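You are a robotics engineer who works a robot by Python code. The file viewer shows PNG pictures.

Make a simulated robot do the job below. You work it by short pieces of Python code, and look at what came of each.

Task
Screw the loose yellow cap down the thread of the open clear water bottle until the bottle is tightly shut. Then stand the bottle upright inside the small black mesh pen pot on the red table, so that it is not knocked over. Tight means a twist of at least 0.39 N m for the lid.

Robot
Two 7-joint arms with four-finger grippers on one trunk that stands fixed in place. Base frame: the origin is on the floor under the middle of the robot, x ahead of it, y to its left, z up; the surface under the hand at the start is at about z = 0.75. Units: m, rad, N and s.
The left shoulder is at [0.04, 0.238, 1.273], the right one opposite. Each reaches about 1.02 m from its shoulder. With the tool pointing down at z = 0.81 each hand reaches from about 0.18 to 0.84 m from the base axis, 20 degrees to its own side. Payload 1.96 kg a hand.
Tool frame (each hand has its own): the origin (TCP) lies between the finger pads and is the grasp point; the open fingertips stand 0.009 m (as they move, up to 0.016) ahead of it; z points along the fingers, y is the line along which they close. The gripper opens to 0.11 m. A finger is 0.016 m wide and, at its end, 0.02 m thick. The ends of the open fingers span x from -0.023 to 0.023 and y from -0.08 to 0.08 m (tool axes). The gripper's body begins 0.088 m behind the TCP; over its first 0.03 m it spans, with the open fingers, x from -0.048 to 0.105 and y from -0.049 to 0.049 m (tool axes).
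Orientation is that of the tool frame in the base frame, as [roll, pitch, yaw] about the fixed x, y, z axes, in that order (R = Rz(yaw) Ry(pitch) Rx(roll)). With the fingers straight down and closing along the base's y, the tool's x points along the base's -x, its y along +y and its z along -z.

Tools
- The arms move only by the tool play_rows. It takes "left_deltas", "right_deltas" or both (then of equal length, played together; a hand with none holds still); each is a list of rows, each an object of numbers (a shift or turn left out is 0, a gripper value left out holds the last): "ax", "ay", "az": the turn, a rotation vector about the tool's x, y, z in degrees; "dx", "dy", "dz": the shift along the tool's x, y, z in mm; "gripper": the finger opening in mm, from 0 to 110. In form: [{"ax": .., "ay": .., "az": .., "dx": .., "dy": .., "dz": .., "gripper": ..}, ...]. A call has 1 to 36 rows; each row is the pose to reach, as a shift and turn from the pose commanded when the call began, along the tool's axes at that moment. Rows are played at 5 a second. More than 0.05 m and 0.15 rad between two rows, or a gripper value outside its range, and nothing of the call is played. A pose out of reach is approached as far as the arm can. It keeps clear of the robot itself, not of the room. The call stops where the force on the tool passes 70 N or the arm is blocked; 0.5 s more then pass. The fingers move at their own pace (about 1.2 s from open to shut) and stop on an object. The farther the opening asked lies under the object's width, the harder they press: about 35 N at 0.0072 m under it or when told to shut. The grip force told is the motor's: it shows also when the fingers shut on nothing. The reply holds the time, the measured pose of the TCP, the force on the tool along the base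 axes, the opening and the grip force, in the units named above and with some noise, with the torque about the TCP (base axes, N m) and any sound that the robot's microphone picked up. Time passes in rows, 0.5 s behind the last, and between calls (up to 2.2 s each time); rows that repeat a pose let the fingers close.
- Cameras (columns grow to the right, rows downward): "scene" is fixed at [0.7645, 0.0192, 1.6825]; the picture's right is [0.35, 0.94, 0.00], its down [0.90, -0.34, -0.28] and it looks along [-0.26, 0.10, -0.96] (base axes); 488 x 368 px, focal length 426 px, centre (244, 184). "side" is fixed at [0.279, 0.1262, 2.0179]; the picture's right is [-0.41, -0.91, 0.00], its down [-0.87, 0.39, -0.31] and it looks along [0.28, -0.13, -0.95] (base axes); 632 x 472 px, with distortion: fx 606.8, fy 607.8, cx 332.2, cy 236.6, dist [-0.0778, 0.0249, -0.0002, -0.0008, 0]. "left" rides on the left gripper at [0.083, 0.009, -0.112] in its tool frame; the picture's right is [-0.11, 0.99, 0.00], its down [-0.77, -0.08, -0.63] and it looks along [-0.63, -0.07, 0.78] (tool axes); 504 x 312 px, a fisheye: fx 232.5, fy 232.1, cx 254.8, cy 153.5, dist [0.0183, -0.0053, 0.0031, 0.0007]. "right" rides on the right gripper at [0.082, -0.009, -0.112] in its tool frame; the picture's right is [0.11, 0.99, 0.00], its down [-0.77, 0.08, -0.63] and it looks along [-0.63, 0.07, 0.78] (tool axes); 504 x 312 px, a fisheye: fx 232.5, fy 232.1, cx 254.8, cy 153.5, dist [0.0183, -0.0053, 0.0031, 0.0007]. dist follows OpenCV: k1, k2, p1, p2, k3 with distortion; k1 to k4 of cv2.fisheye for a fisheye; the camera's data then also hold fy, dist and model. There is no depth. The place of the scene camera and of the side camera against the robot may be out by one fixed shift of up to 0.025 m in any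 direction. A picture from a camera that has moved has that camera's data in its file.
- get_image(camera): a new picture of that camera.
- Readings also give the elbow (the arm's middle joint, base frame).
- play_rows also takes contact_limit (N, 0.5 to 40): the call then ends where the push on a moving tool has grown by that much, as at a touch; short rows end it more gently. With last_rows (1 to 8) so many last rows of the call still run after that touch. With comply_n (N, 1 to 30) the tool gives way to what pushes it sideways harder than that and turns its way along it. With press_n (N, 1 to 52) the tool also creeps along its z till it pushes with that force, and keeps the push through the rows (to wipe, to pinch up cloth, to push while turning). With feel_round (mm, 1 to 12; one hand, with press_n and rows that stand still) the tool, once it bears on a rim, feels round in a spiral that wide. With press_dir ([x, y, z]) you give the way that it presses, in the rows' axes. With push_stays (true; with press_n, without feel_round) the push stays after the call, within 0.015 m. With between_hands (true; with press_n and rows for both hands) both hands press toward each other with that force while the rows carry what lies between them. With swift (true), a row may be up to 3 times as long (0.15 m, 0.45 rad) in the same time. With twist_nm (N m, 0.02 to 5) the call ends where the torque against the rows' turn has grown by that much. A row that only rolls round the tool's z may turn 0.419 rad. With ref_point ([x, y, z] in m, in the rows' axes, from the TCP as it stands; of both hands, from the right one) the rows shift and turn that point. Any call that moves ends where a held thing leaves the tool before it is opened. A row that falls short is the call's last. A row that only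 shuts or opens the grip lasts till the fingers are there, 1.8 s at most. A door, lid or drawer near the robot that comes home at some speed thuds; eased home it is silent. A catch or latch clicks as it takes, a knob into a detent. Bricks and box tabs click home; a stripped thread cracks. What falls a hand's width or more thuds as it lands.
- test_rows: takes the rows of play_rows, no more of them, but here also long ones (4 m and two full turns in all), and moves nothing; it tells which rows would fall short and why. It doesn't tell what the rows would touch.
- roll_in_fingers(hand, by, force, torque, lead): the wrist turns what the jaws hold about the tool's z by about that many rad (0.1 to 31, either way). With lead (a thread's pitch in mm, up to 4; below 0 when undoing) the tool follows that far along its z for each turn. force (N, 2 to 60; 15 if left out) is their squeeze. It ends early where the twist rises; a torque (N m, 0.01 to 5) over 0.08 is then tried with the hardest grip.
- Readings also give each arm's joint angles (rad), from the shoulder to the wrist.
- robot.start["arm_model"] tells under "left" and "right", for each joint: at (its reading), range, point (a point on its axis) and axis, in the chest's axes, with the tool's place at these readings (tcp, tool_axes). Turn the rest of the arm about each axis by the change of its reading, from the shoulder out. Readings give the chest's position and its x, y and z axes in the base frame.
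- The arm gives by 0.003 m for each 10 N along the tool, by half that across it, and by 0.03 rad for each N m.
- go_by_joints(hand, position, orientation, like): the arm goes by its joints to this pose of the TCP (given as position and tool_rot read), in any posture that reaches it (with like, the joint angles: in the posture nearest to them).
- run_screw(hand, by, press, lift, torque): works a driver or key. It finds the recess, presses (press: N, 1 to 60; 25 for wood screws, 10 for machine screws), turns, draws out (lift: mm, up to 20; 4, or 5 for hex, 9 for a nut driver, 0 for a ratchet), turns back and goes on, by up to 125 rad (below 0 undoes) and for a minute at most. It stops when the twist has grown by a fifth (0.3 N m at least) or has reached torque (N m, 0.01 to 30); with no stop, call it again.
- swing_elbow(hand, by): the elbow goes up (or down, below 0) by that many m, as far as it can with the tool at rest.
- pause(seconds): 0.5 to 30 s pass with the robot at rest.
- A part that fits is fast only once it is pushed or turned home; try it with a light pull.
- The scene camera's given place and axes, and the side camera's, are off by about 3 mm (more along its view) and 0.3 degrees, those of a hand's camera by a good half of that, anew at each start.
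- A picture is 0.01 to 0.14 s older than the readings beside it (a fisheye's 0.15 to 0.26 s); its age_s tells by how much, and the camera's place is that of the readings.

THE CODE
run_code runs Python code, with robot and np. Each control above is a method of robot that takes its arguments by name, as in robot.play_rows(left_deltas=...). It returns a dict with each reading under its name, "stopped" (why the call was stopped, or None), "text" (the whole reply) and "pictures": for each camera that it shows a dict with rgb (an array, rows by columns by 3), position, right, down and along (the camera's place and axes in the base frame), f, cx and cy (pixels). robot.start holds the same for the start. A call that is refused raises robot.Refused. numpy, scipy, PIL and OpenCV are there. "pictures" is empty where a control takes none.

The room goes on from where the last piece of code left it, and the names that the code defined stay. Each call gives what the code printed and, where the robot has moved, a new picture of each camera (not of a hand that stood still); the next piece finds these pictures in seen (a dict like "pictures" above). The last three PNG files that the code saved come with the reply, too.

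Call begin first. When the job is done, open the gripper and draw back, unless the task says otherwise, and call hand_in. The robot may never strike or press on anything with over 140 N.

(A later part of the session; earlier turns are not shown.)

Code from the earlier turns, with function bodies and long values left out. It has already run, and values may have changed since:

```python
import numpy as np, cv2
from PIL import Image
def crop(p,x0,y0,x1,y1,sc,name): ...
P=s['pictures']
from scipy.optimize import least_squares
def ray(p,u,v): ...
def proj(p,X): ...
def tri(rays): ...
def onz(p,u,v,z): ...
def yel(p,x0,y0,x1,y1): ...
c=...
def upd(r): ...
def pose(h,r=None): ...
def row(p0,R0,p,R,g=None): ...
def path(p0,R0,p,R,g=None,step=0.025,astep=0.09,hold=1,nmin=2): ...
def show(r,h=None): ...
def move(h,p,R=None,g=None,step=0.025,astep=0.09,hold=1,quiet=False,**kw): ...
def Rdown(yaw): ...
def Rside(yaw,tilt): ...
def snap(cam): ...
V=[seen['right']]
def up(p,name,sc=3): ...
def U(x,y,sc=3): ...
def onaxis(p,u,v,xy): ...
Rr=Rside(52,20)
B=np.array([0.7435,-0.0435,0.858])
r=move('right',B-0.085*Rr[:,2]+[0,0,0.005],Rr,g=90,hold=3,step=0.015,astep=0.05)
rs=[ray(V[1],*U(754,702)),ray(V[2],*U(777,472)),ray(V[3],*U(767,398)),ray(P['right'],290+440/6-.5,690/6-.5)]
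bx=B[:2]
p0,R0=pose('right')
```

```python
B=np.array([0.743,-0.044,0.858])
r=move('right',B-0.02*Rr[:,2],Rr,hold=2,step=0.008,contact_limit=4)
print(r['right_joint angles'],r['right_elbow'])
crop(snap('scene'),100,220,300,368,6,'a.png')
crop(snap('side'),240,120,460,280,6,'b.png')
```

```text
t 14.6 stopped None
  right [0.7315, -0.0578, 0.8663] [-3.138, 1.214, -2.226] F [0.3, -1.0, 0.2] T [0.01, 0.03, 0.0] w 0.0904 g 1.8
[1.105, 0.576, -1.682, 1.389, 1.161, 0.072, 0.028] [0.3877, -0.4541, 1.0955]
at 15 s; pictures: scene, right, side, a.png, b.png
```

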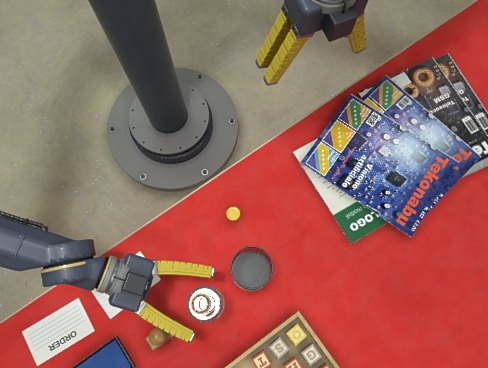

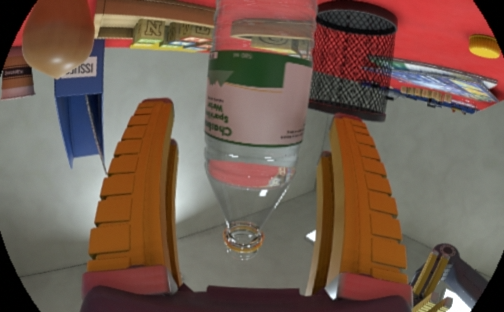

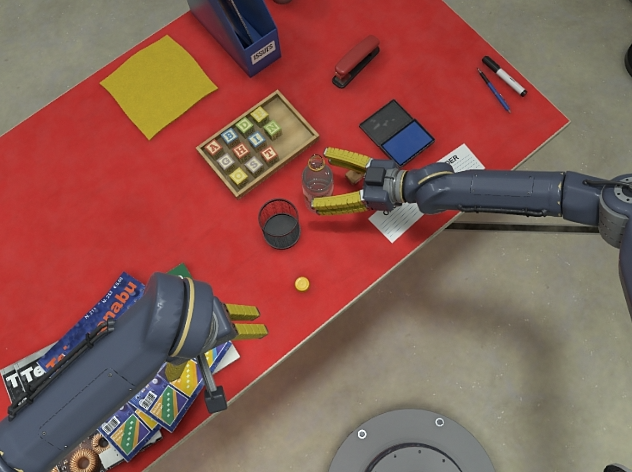

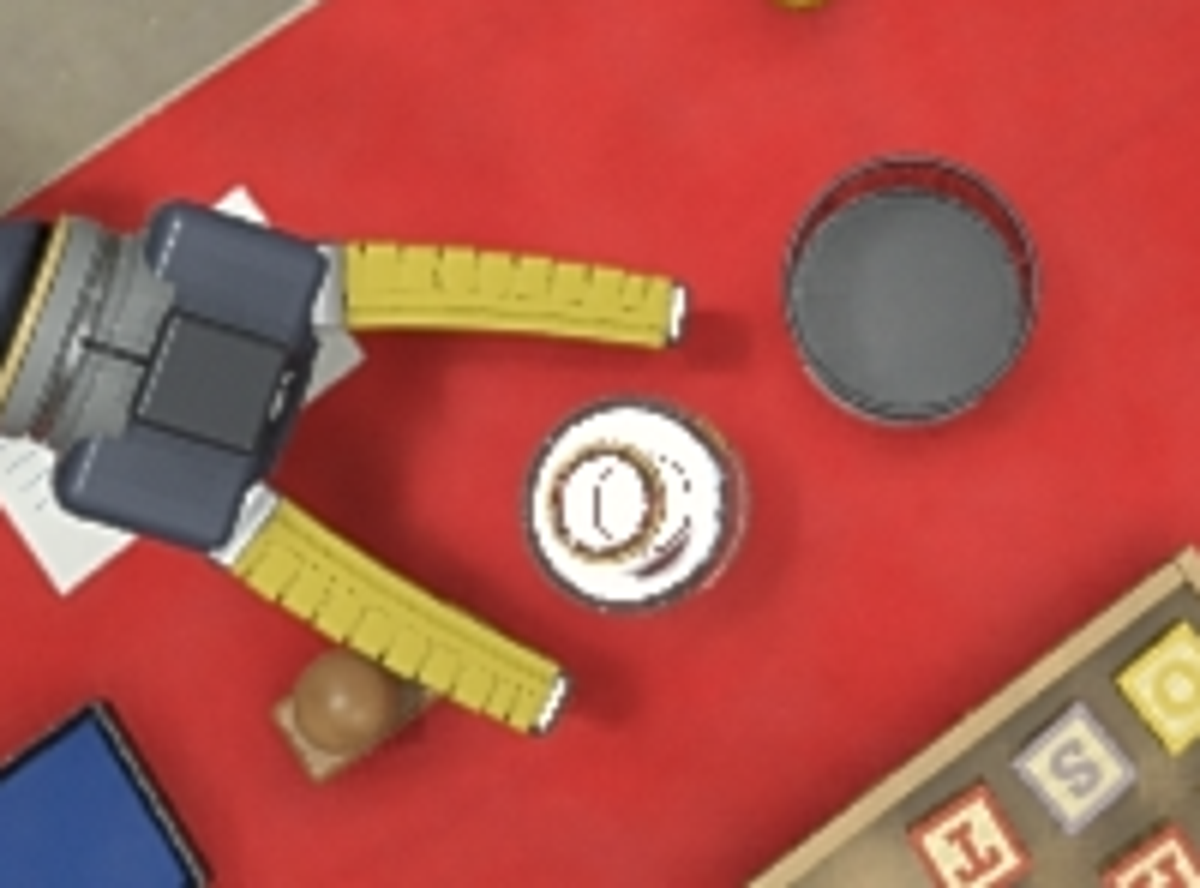

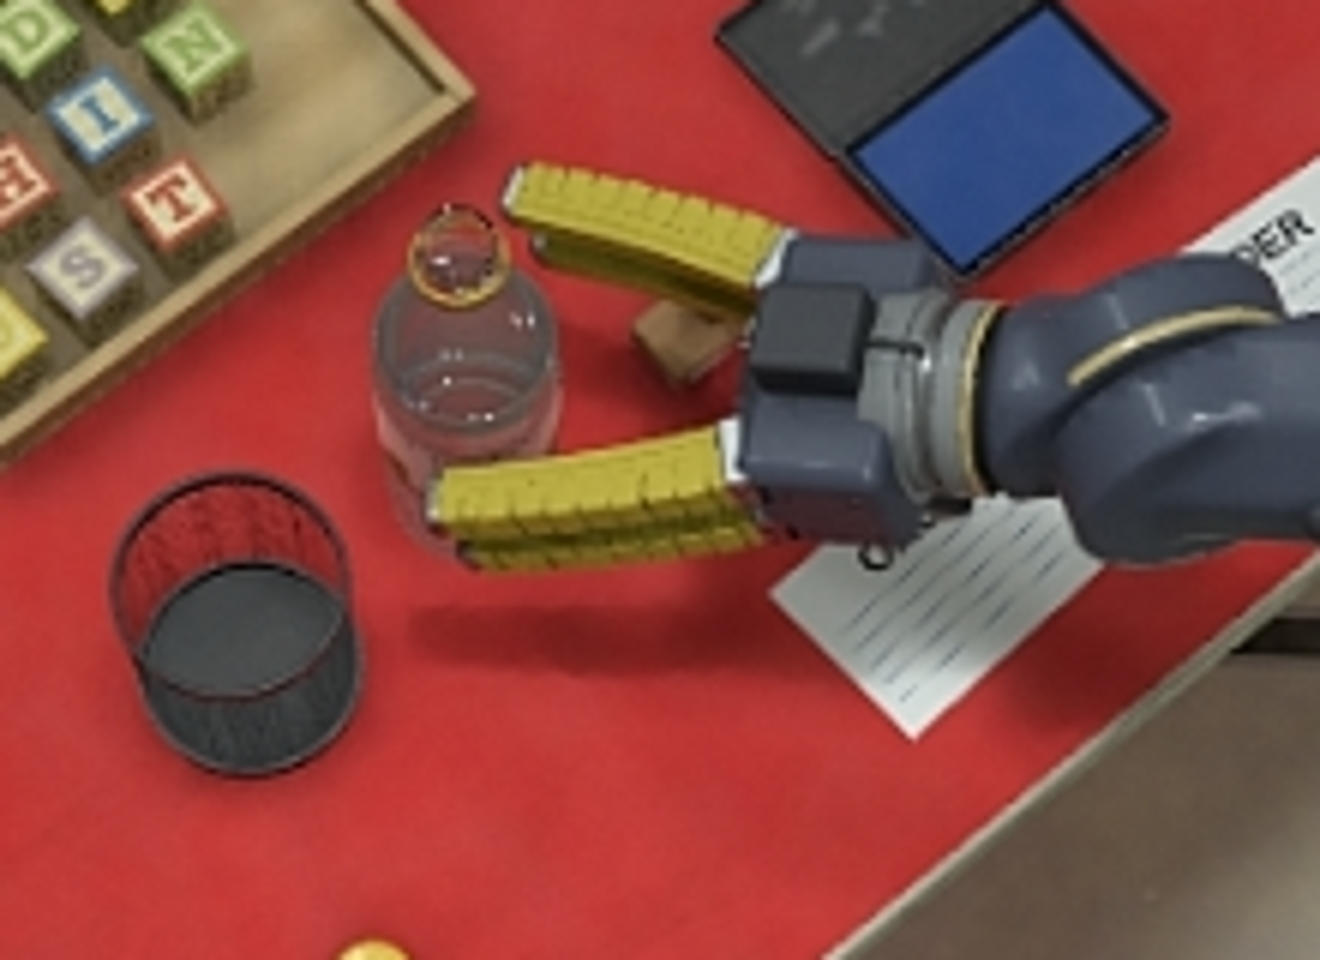

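```python
r=move('right',B+0.006*Rr[:,2],Rr,g=84,hold=2,step=0.006,contact_limit=4)
V.append(snap('right'))
crop(snap('scene'),100,220,300,368,6,'a.png'); up(V[-1],'b.png')
```

```text
t 16.5 stopped None
  right [0.7464, -0.0393, 0.856] [-3.127, 1.224, -2.218] F [0.1, -0.2, 1.3] T [0.0, -0.02, 0.02] w 0.0848 g 1.4
at 17 s; pictures: scene, right, side, a.png, b.png
```

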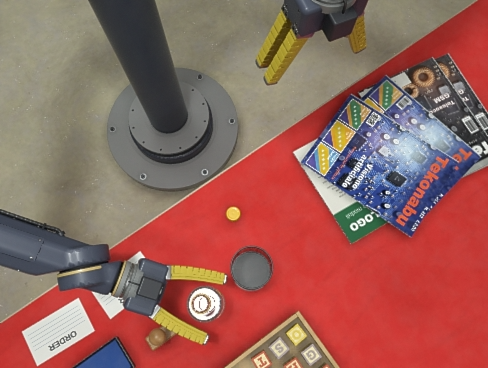

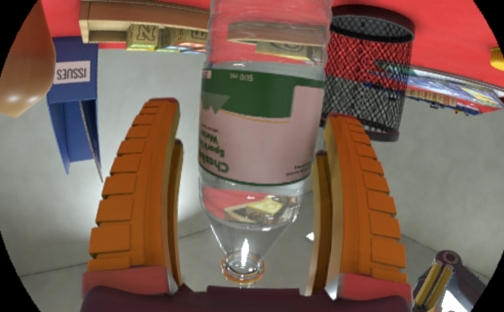

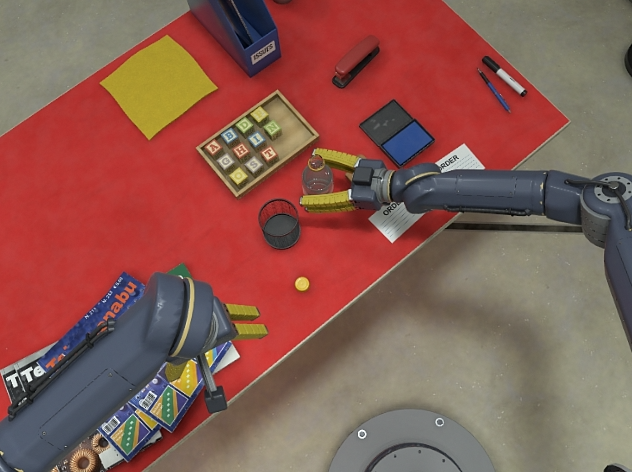

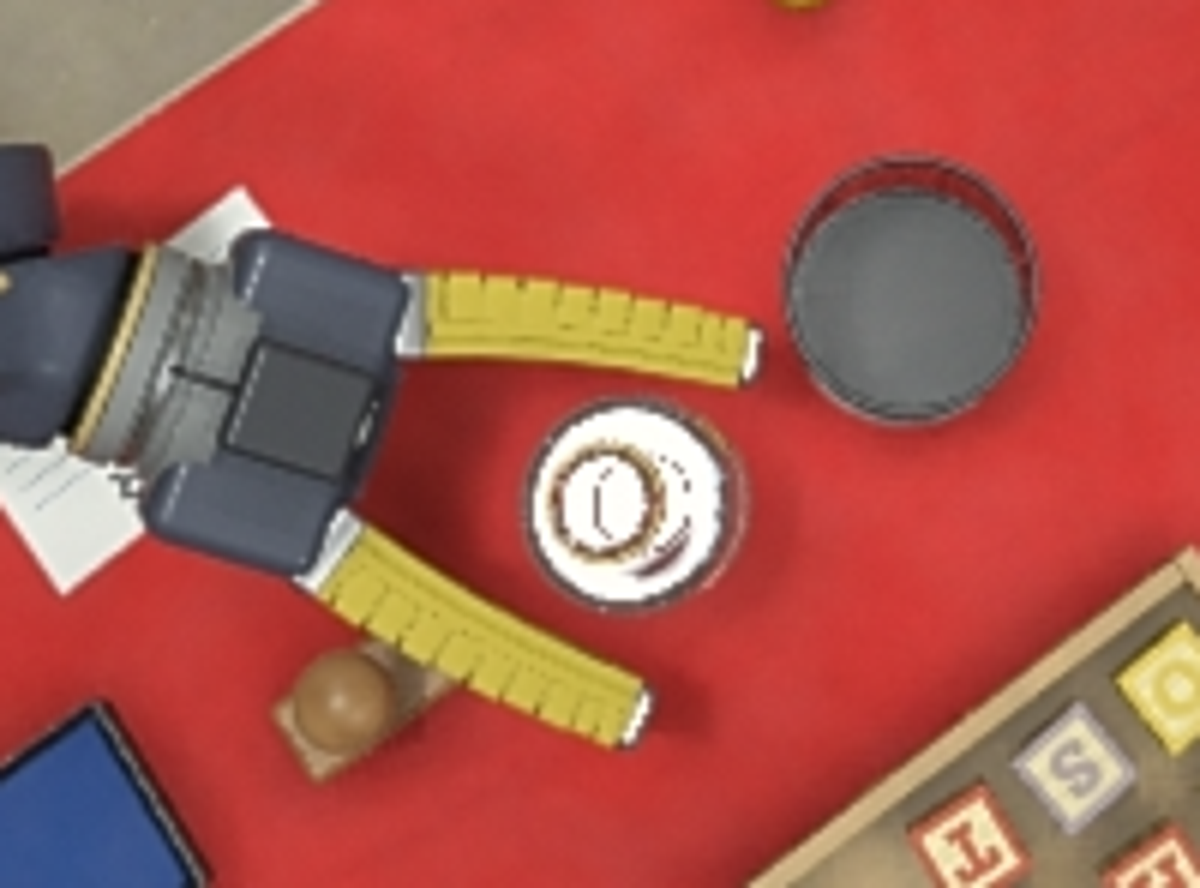

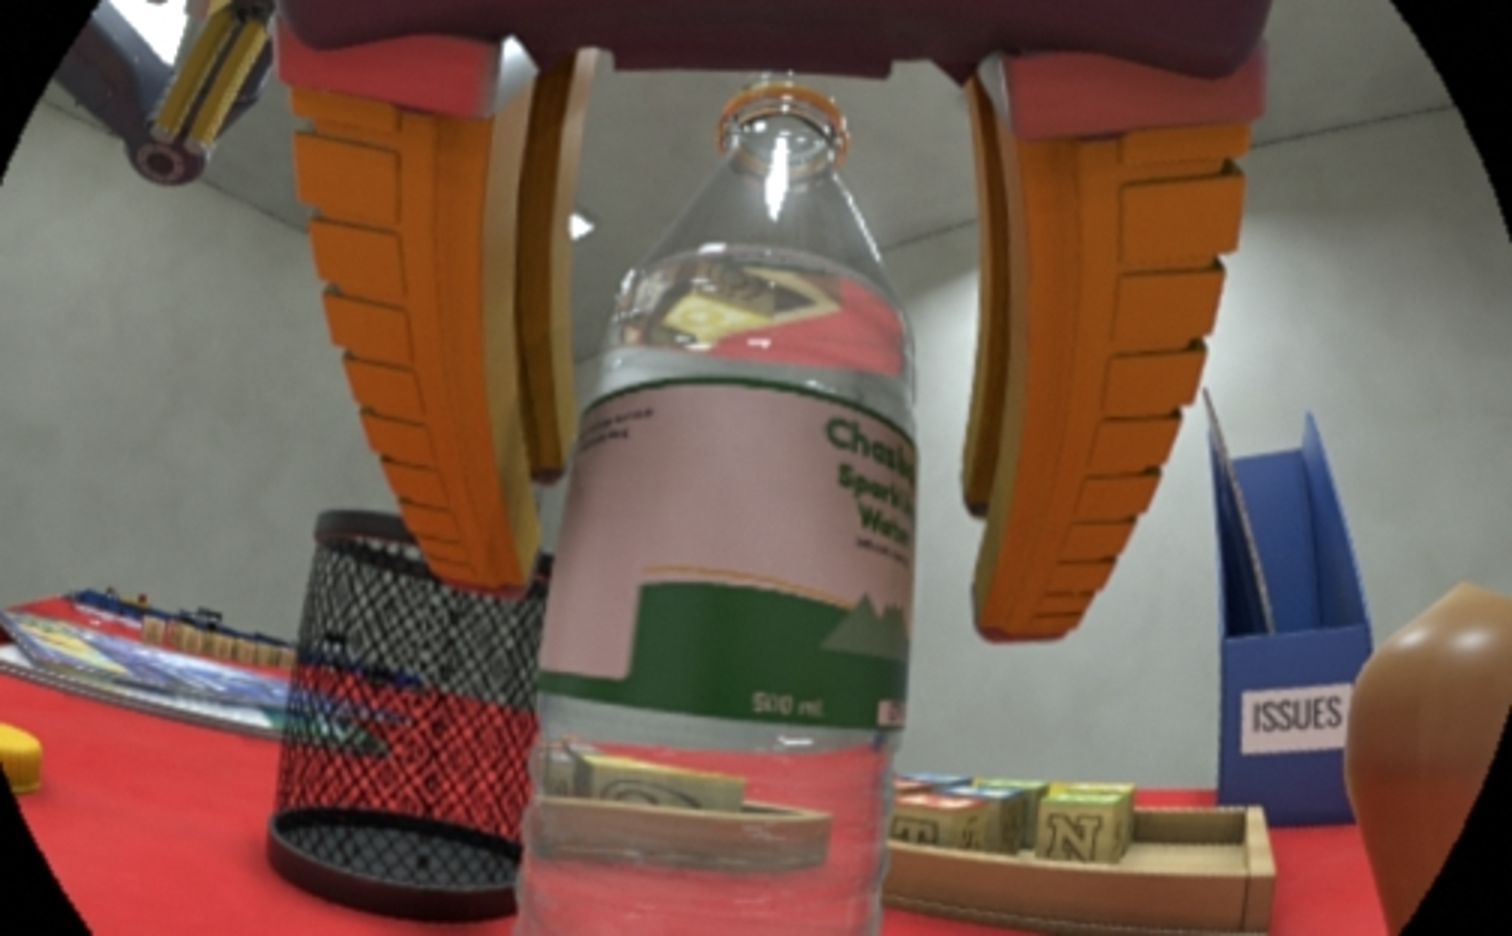

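```python
def play(h,rows,quiet=False,**kw):
    r=upd(robot.play_rows(**{h+'_deltas':rows},**kw))
    if not quiet: show(r,h)
    return r
r=play('right',[dict(dy=0.8,gripper=76),dict(dy=1.6),dict(dy=2.5),dict(dy=2.5),dict(dy=2.5)])
V.append(snap('right'))
crop(snap('scene'),140,240,280,360,8,'a.png'); up(V[-1],'b.png')
```

```text
t 18.1 stopped None
  right [0.7445, -0.0379, 0.8561] [-3.127, 1.224, -2.218] F [-0.3, -0.3, 0.0] T [0.02, 0.0, -0.02] w 0.0765 g 1.9
at 18 s; pictures: scene, right, side, a.png, b.png
```

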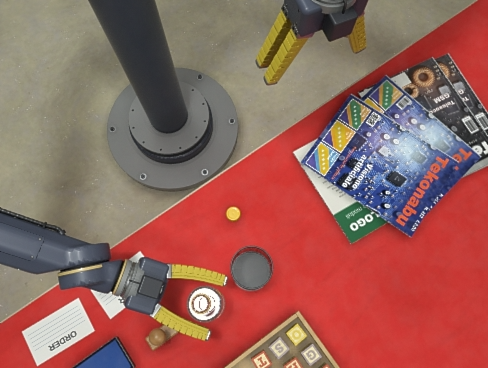

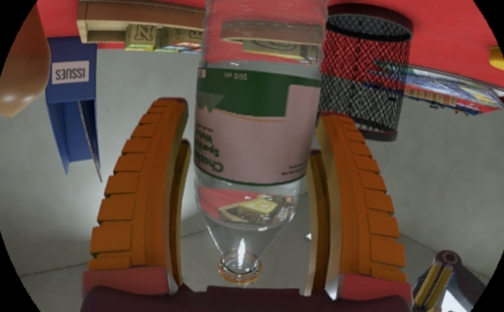

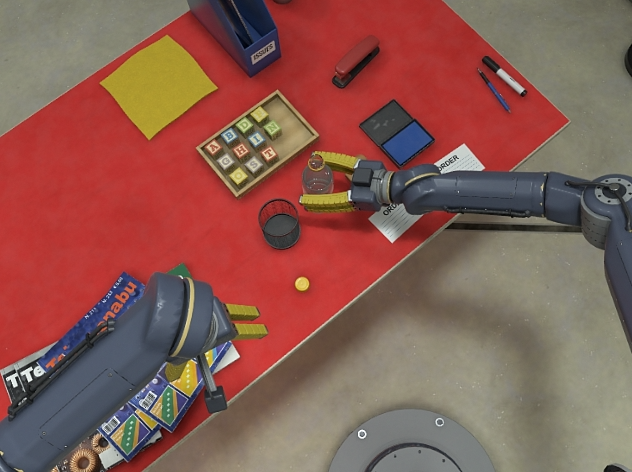

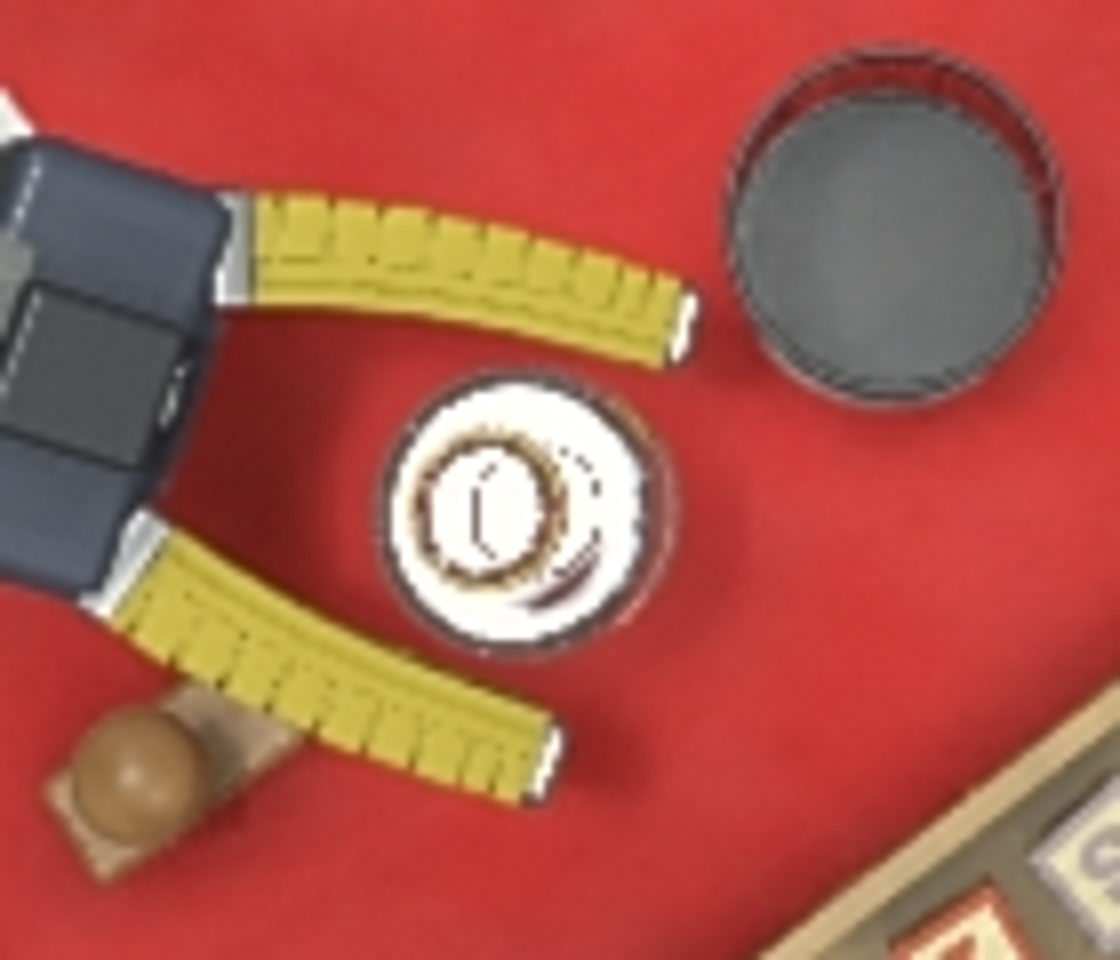

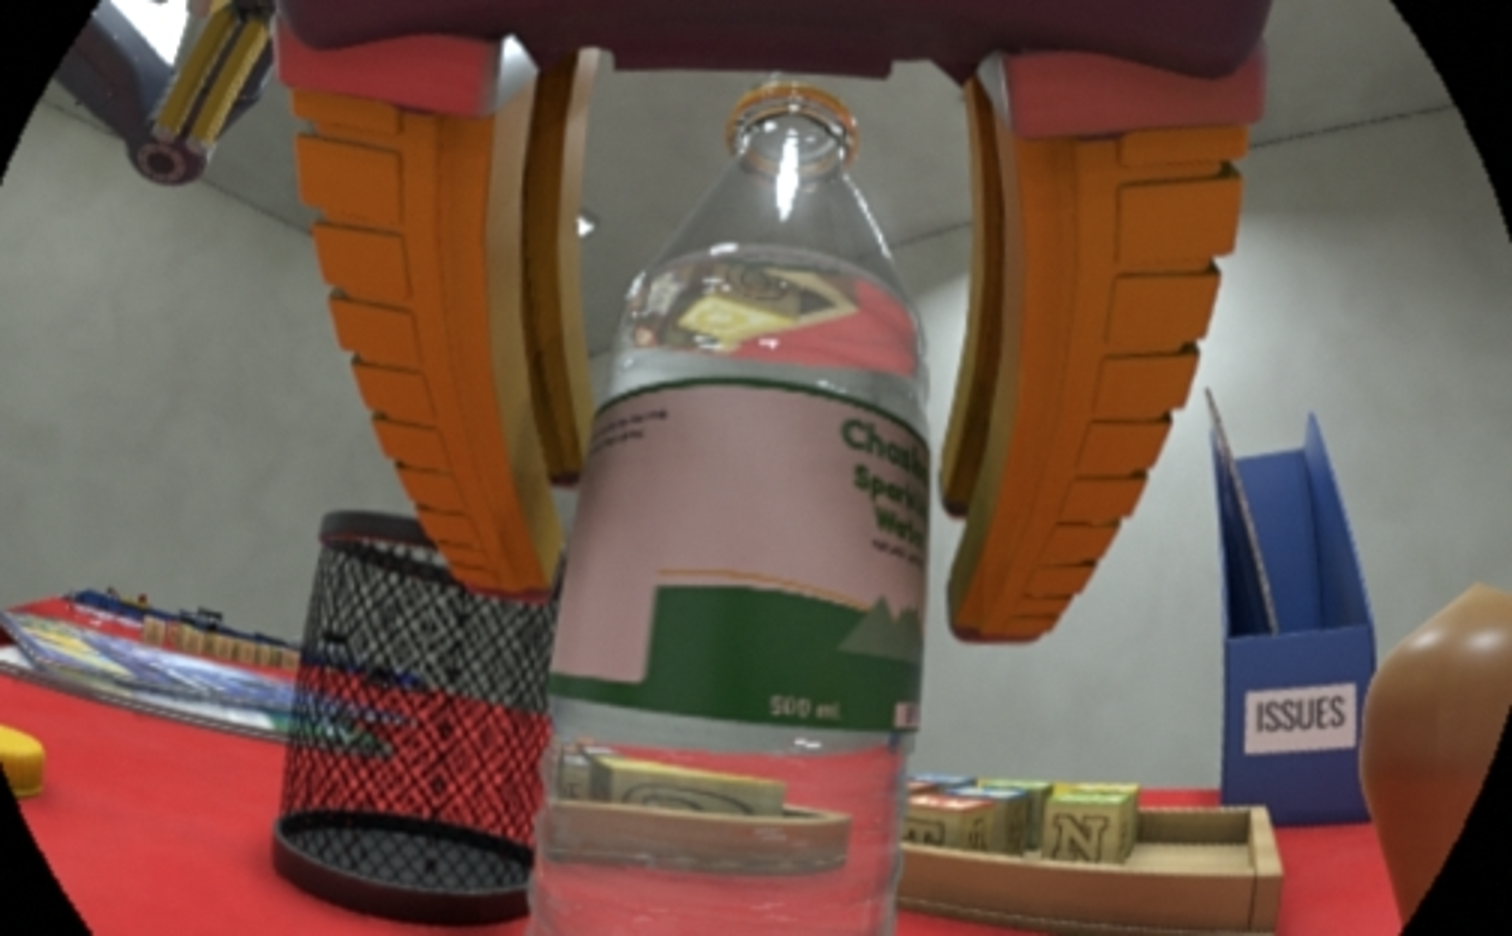

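```python
r=play('right',[dict(dy=0.4,gripper=71),dict(dy=0.4),dict(dy=0.4)])
for g in (67,63.5,60):
    r=play('right',[dict(gripper=g),{},{}])
    if r['right_grasp_force']>14: break
print(r['text'])
V.append(snap('right'))
crop(snap('scene'),140,240,280,360,8,'a.png'); up(V[-1],'b.png')
```

```text
t 19.7 stopped None
  right [0.7441, -0.0374, 0.8555] [-3.135, 1.228, -2.234] F [-0.1, 0.8, 0.2] T [0.0, 0.0, -0.02] w 0.0717 g 2.3
t 20.7 stopped None
  right [0.7441, -0.0373, 0.8556] [-3.135, 1.228, -2.234] F [0.8, -0.1, 0.0] T [-0.01, -0.03, 0.01] w 0.0672 g 2.7
t 22.1 stopped None
  right [0.7441, -0.0373, 0.8556] [-3.135, 1.228, -2.234] F [0.3, -0.3, -0.1] T [-0.01, -0.03, 0.0] w 0.0786 g 2.4
t 23.2 stopped None
  right [0.7441, -0.0373, 0.8556] [-3.137, 1.229, -2.235] F [0.0, 0.3, -1.5] T [0.01, 0.02, -0.01] w 0.0611 g 4.3
time: 23.2
left_position: [0.4685, 0.242, 1.1158]
left_tool_rot: [-3.141, -0.002, -3.107]
left_ft_force: [-0.1, -0.3, -0.8]
left_mean force: [0.04, 0.04, -0.05]
left_torque: [0.0, 0.02, 0.03]
left_gripper_width: 0.11
left_grasp_force: 0.0
left_joint angles: [1.564, 0.88, -1.349, 2.169, -2.215, 2.18, -2.573]
left_elbow: [0.3479, 0.5596, 1.277]
right_position: [0.7441, -0.0373, 0.8556]
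right_tool_rot: [-3.137, 1.229, -2.235]
right_ft_force: [0.0, 0.3, -1.5]
right_mean force: [0.22, 0.03, 0.13]
right_torque: [0.01, 0.02, -0.01]
right_gripper_width: 0.0611
right_grasp_force: 4.3
right_joint angles: [1.089, 0.515, -1.677, 1.312, 1.15, 0.098, 0.023]
right_elbow: [0.395, -0.4257, 1.0816]
right joints allow a turn about the tool's z of: [3.142, -5.236]
chest position: [0.0006, 0.0013, 1.2725]
chest axes: [[1.0, 0.0, 0.0], [0.0, 1.0, 0.0], [0.0, 0.0, 1.0]]
at 23 s; pictures: scene, right, side, a.png, b.png
```

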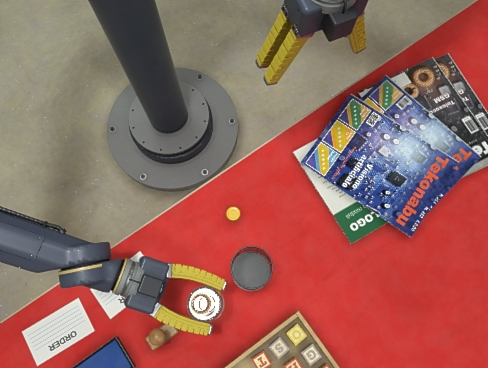

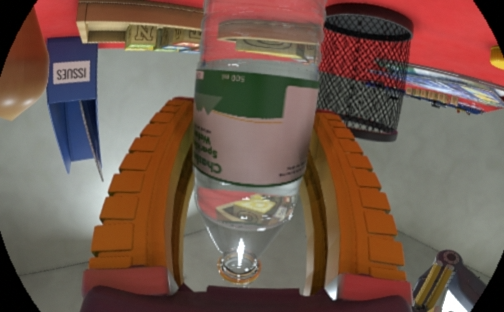

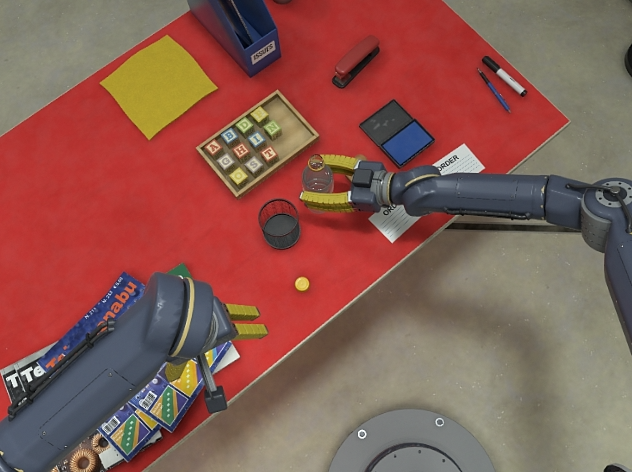

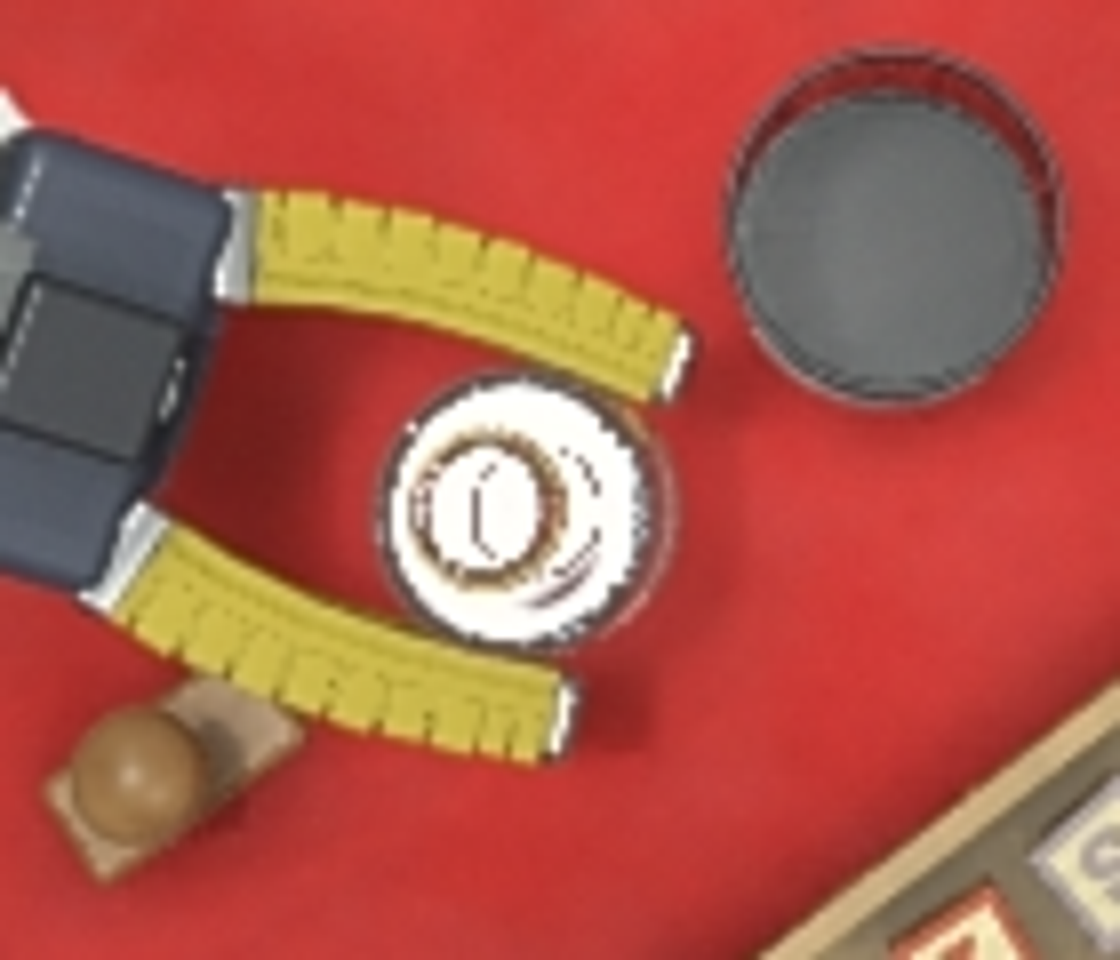

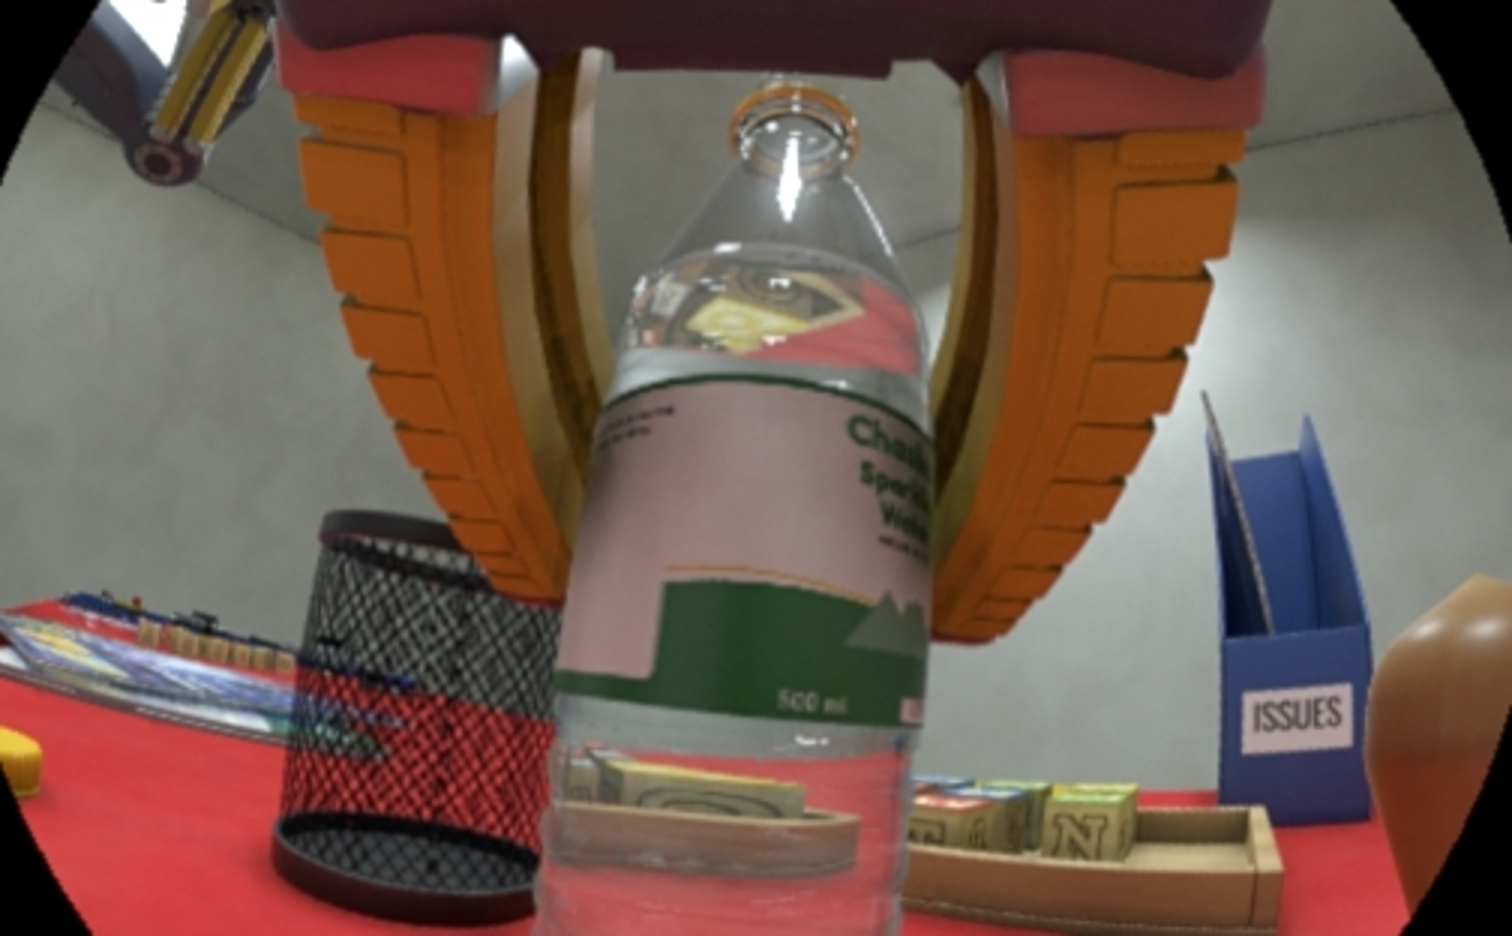

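```python
r=play('right',[dict(gripper=55),{},{},{},{}])
CAP=np.array([0.5816,0.0684,0.7624])
r=move('left',[CAP[0],CAP[1],0.95],Rdown(0),g=60,hold=2)
L=[snap('left')]
show(r)
print(r['left_joint angles'],r['left_elbow'])
crop(snap('scene'),140,240,280,360,8,'a.png')
```

```text
t 24.8 stopped None
  right [0.7438, -0.0375, 0.8557] [3.14, 1.229, -2.242] F [0.3, -0.4, 0.5] T [0.07, 0.08, 0.01] w 0.0589 g 19.0
t 28.5 stopped None
  left [0.5824, 0.0685, 0.9492] [-3.14, -0.001, 3.139] F [-0.2, 0.3, -0.5] T [-0.03, -0.03, 0.03] w 0.0613 g 3.4
t 28.5 stopped None
  left [0.5824, 0.0685, 0.9492] [-3.14, -0.001, 3.139] F [-0.2, 0.3, -0.5] T [-0.03, -0.03, 0.03] w 0.0613 g 3.4
  right [0.7438, -0.0374, 0.8557] [3.138, 1.229, -2.242] F [-0.2, -1.5, 0.1] T [0.06, 0.09, 0.04] w 0.0589 g 19.0
[1.332, 0.414, -1.475, 1.689, -2.421, 1.946, -2.515] [0.4461, 0.3865, 1.1788]
at 29 s; pictures: scene, left, side, a.png
```

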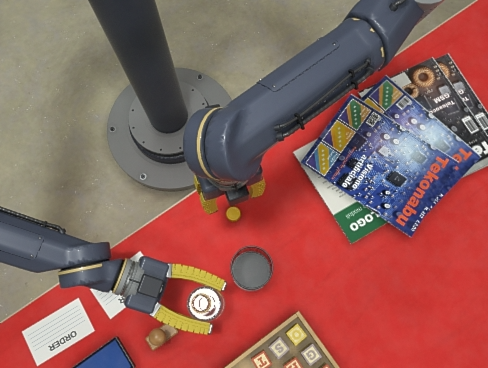

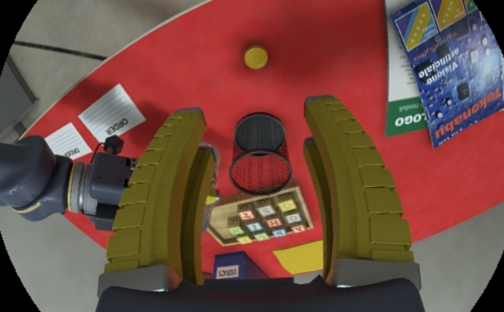

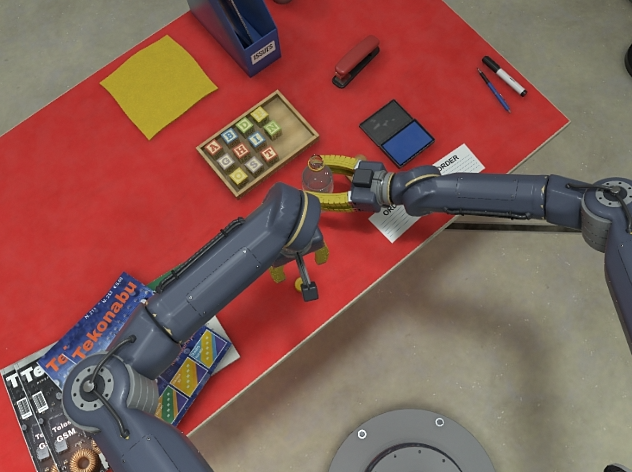

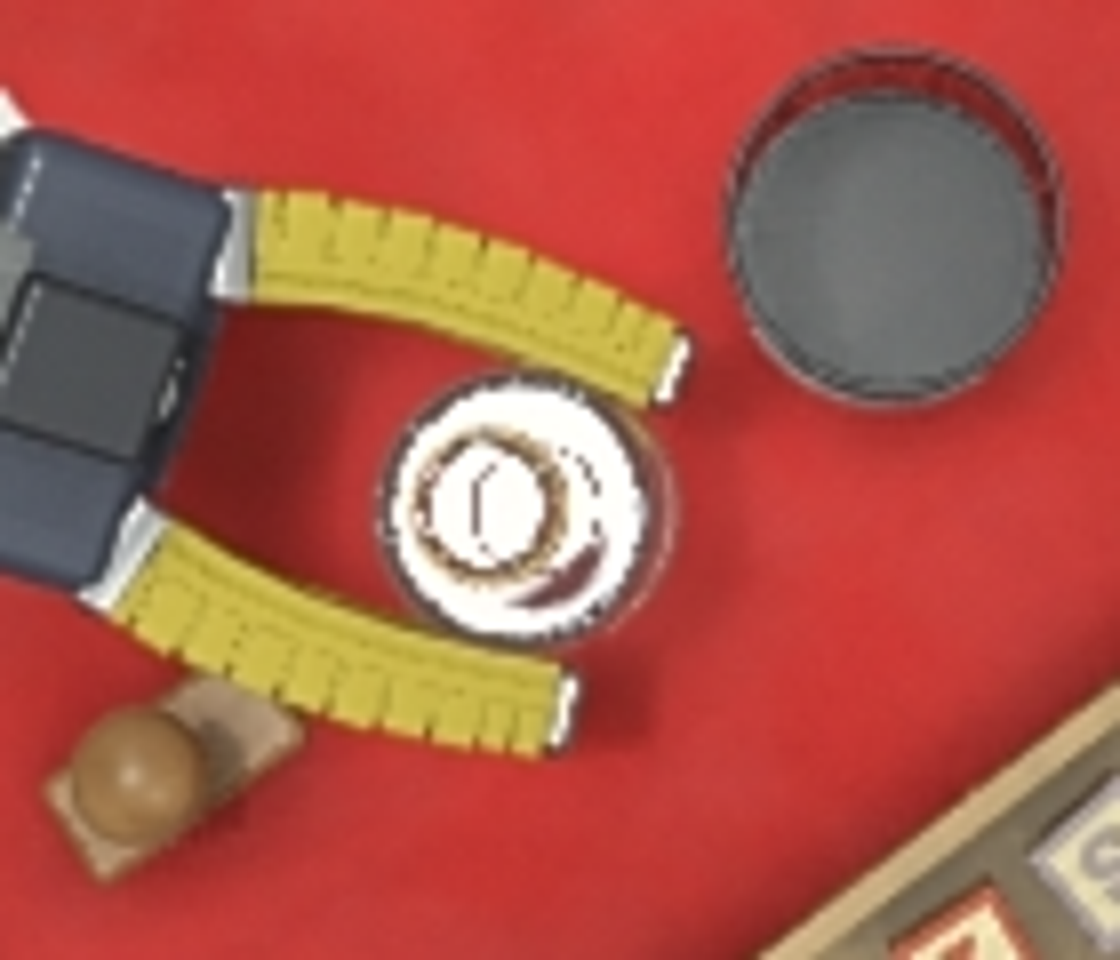

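```python
r=move('left',[CAP[0],CAP[1],0.81],Rdown(0),hold=3)
def snapL():
    r=robot.get_image(camera='left'); p=r['pictures']['left']; return p
r0=robot.get_image(camera='left'); print(r0.keys())
CAL=[(snapL(),pose('left'))]
for yaw in (90,180,270):
    r=move('left',[CAP[0],CAP[1],0.81],Rdown(yaw),hold=3,astep=0.14)
    CAL.append((snapL(),pose('left')))
    print(r['left_joint angles'])
def tile(ps,box,sc,name,cols=2):
    x0,y0,x1,y1=box
    ims=[np.array(Image.fromarray(p['rgb'][y0:y1,x0:x1]).resize(((x1-x0)*sc,(y1-y0)*sc),Image.BICUBIC)) for p in ps]
    while len(ims)%cols: ims.append(ims[0]*0)
    Image.fromarray(np.vstack([np.hstack(ims[i:i+cols]) for i in range(0,len(ims),cols)])).save(name)
tile([q[0] for q in CAL],(205,65,305,155),6,'a.png')
```

```text
t 31.0 stopped None
  left [0.5822, 0.0692, 0.8106] [-3.14, -0.001, 3.139] F [-0.7, 0.7, -0.2] T [0.03, -0.01, -0.01] w 0.0613 g 3.4
dict_keys(['stopped', 'text', 'taken', 'pictures'])
t 35.1 stopped None
  left [0.5802, 0.0663, 0.8108] [3.14, -0.001, -1.563] F [0.0, 0.7, 0.3] T [0.02, 0.05, -0.01] w 0.0613 g 2.0
[1.127, 0.375, -1.517, 1.541, -2.519, 1.747, -0.923]
t 39.2 stopped None
  left [0.5816, 0.0697, 0.8098] [-3.139, -0.003, -0.011] F [0.0, 0.7, 0.0] T [-0.02, 0.01, -0.05] w 0.0613 g 2.6
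[1.098, 0.375, -1.471, 1.539, -2.567, 1.787, 0.595]
t 43.3 stopped None
  left [0.5832, 0.0683, 0.81] [3.139, -0.003, 1.579] F [-0.3, 0.9, 0.3] T [0.04, 0.02, -0.01] w 0.0613 g 2.2
[1.093, 0.372, -1.463, 1.536, -2.576, 1.796, 2.175]
at 43 s; pictures: scene, left, side, a.png
```

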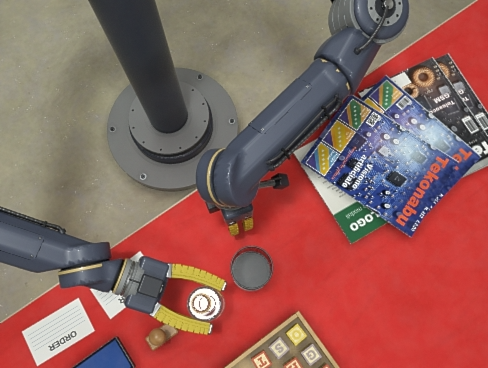

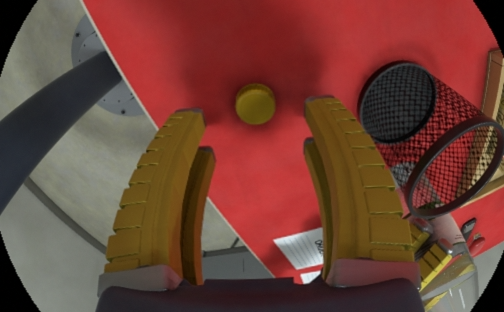

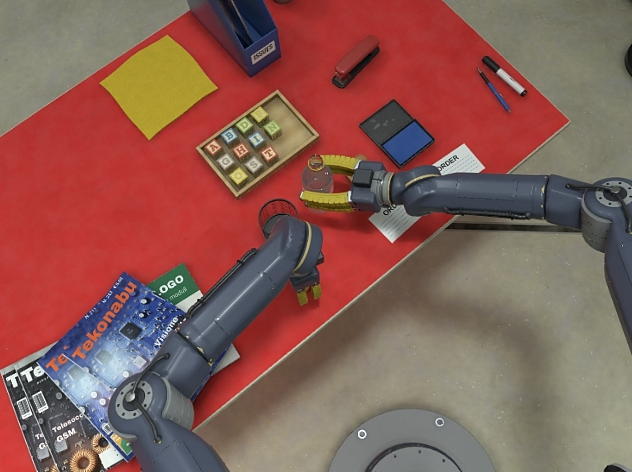

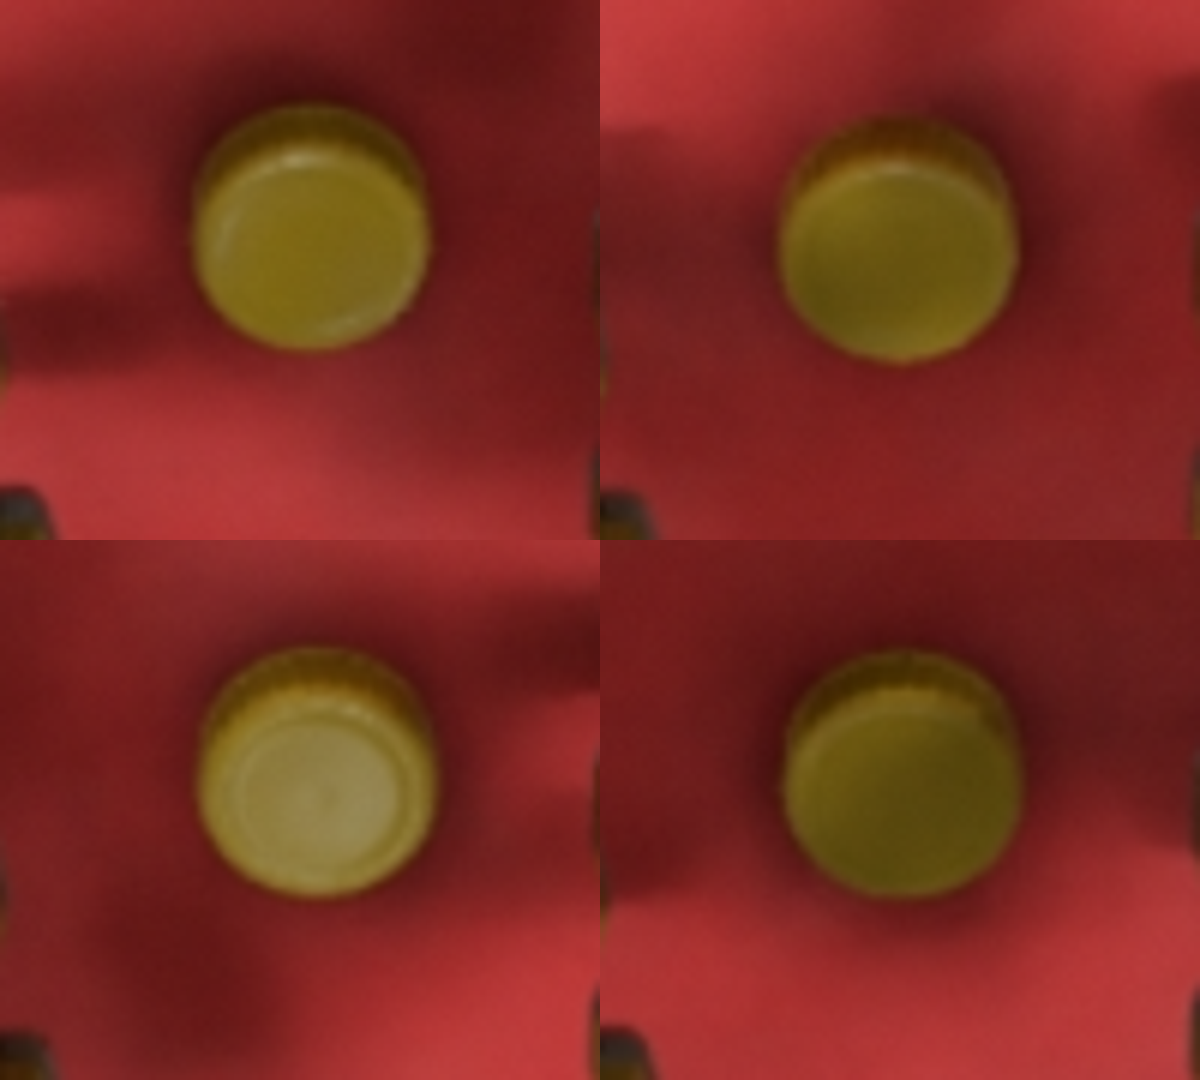

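```python
from scipy.spatial import ConvexHull
from scipy.ndimage import map_coordinates, gaussian_filter
def capedge(p,cen,rmax=30):
    im=p['rgb'].astype(float); q=im[...,1]/(im[...,0]+1)
    pts=[]
    for a in np.linspace(0,2*np.pi,72,endpoint=False):
        rr=np.arange(5,rmax,0.1); u=cen[0]+rr*np.cos(a); v=cen[1]+rr*np.sin(a)
        s=map_coordinates(q,[v,u],order=1); k=np.nonzero(s<0.5)[0]
        if len(k): pts.append((u[k[0]],v[k[0]]))
    return np.array(pts)
def circ(c,r,n=72):
    a=np.linspace(0,2*np.pi,n,endpoint=False); return np.stack([c[0]+r*np.cos(a),c[1]+r*np.sin(a),np.full(n,c[2])],1)
def hulld(uv,pts):
    H=ConvexHull(uv).equations; return (pts@H[:,:2].T+H[:,2]).max(1)
E=[capedge(p,proj(p,CAP)[0]) for p,_ in CAL]
views=[(p,po[1],e) for (p,po),e in zip(CAL,E)]
def res(x,free):
    out=[]
    for p,Rt,e in views:
        q=dict(p); q['position']=p['position']+(Rt@np.array([x[4],x[5],0]) if free else 0)
        zt=0.7625 if free else x[4]
        M=np.vstack([circ([x[0],x[1],zt],x[2]),circ([x[0],x[1],zt-x[3]],x[2])])
        out.append(hulld(proj(q,M),e))
    return np.concatenate(out)
f=least_squares(res,[CAP[0],CAP[1],0.0155,0.012,0,0],args=(True,),x_scale=1e-3); print(f.x,np.sqrt(np.mean(f.fun**2)))
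CAPFIT=f.x
f=least_squares(res,[CAP[0],CAP[1],0.0155,0.012,0.7625],args=(False,),x_scale=1e-3); print(f.x,np.sqrt(np.mean(f.fun**2)))
for p,po in CAL: print(po[1].T@(p['position']-po[0]))
```

```text
[ 0.5822  0.0695  0.0156  0.0099  0.0003 -0.0007] 0.9028681318891177
[0.5822 0.0695 0.0156 0.0098 0.7629] 1.1285930320386548
[ 0.0825  0.0086 -0.1121]
[ 0.0813  0.0079 -0.1139]
[ 0.0839  0.0089 -0.1121]
[ 0.0836  0.0085 -0.1122]
at 43 s; pictures: none, as the robot has not moved
```

```python
for i in range(4):
    r=upd(robot.pause(seconds=0.5)); p=snapL(); po=pose('left')
    print(r['left_position'],r['left_tool_rot'],r['left_joint angles'],p['position'],po[1].T@(p['position']-po[0]),capedge(p,proj(p,CAP)[0]).mean(0),proj(p,[0.5822,0.0695,0.757])[0])
for (p,po),e in zip(CAL,E):
    print(e.mean(0)-proj(p,[0.5822,0.0695,0.757])[0],p['age_s'])
```

```text
[0.5833, 0.0682, 0.81] [3.14, -0.004, 1.577] [1.093, 0.372, -1.463, 1.536, -2.576, 1.796, 2.175] [0.5908 0.1516 0.9226] [ 0.0838  0.0082 -0.1123] [254.3427 105.7367] [254.4659 103.3127]
[0.5833, 0.0682, 0.8101] [3.14, -0.004, 1.577] [1.093, 0.372, -1.463, 1.536, -2.576, 1.796, 2.175] [0.5908 0.1516 0.9226] [ 0.0838  0.0082 -0.1122] [254.3338 105.7384] [254.4659 103.3137]
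[0.5833, 0.0682, 0.81] [3.14, -0.004, 1.577] [1.093, 0.372, -1.463, 1.536, -2.576, 1.796, 2.175] [0.5908 0.1516 0.9226] [ 0.0838  0.0082 -0.1123] [254.3359 105.7395] [254.4659 103.3127]
[0.5833, 0.0683, 0.81] [3.14, -0.004, 1.577] [1.093, 0.372, -1.463, 1.536, -2.576, 1.796, 2.175] [0.5908 0.1516 0.9226] [ 0.0837  0.0082 -0.1123] [254.3591 105.7748] [254.4555 103.3127]
[-0.2576  1.1932] 0.161
[0.538  1.8143] 0.155
[1.7514 1.5956] 0.182
[-0.1141  2.4577] 0.176
at 45 s; pictures: scene, side
```

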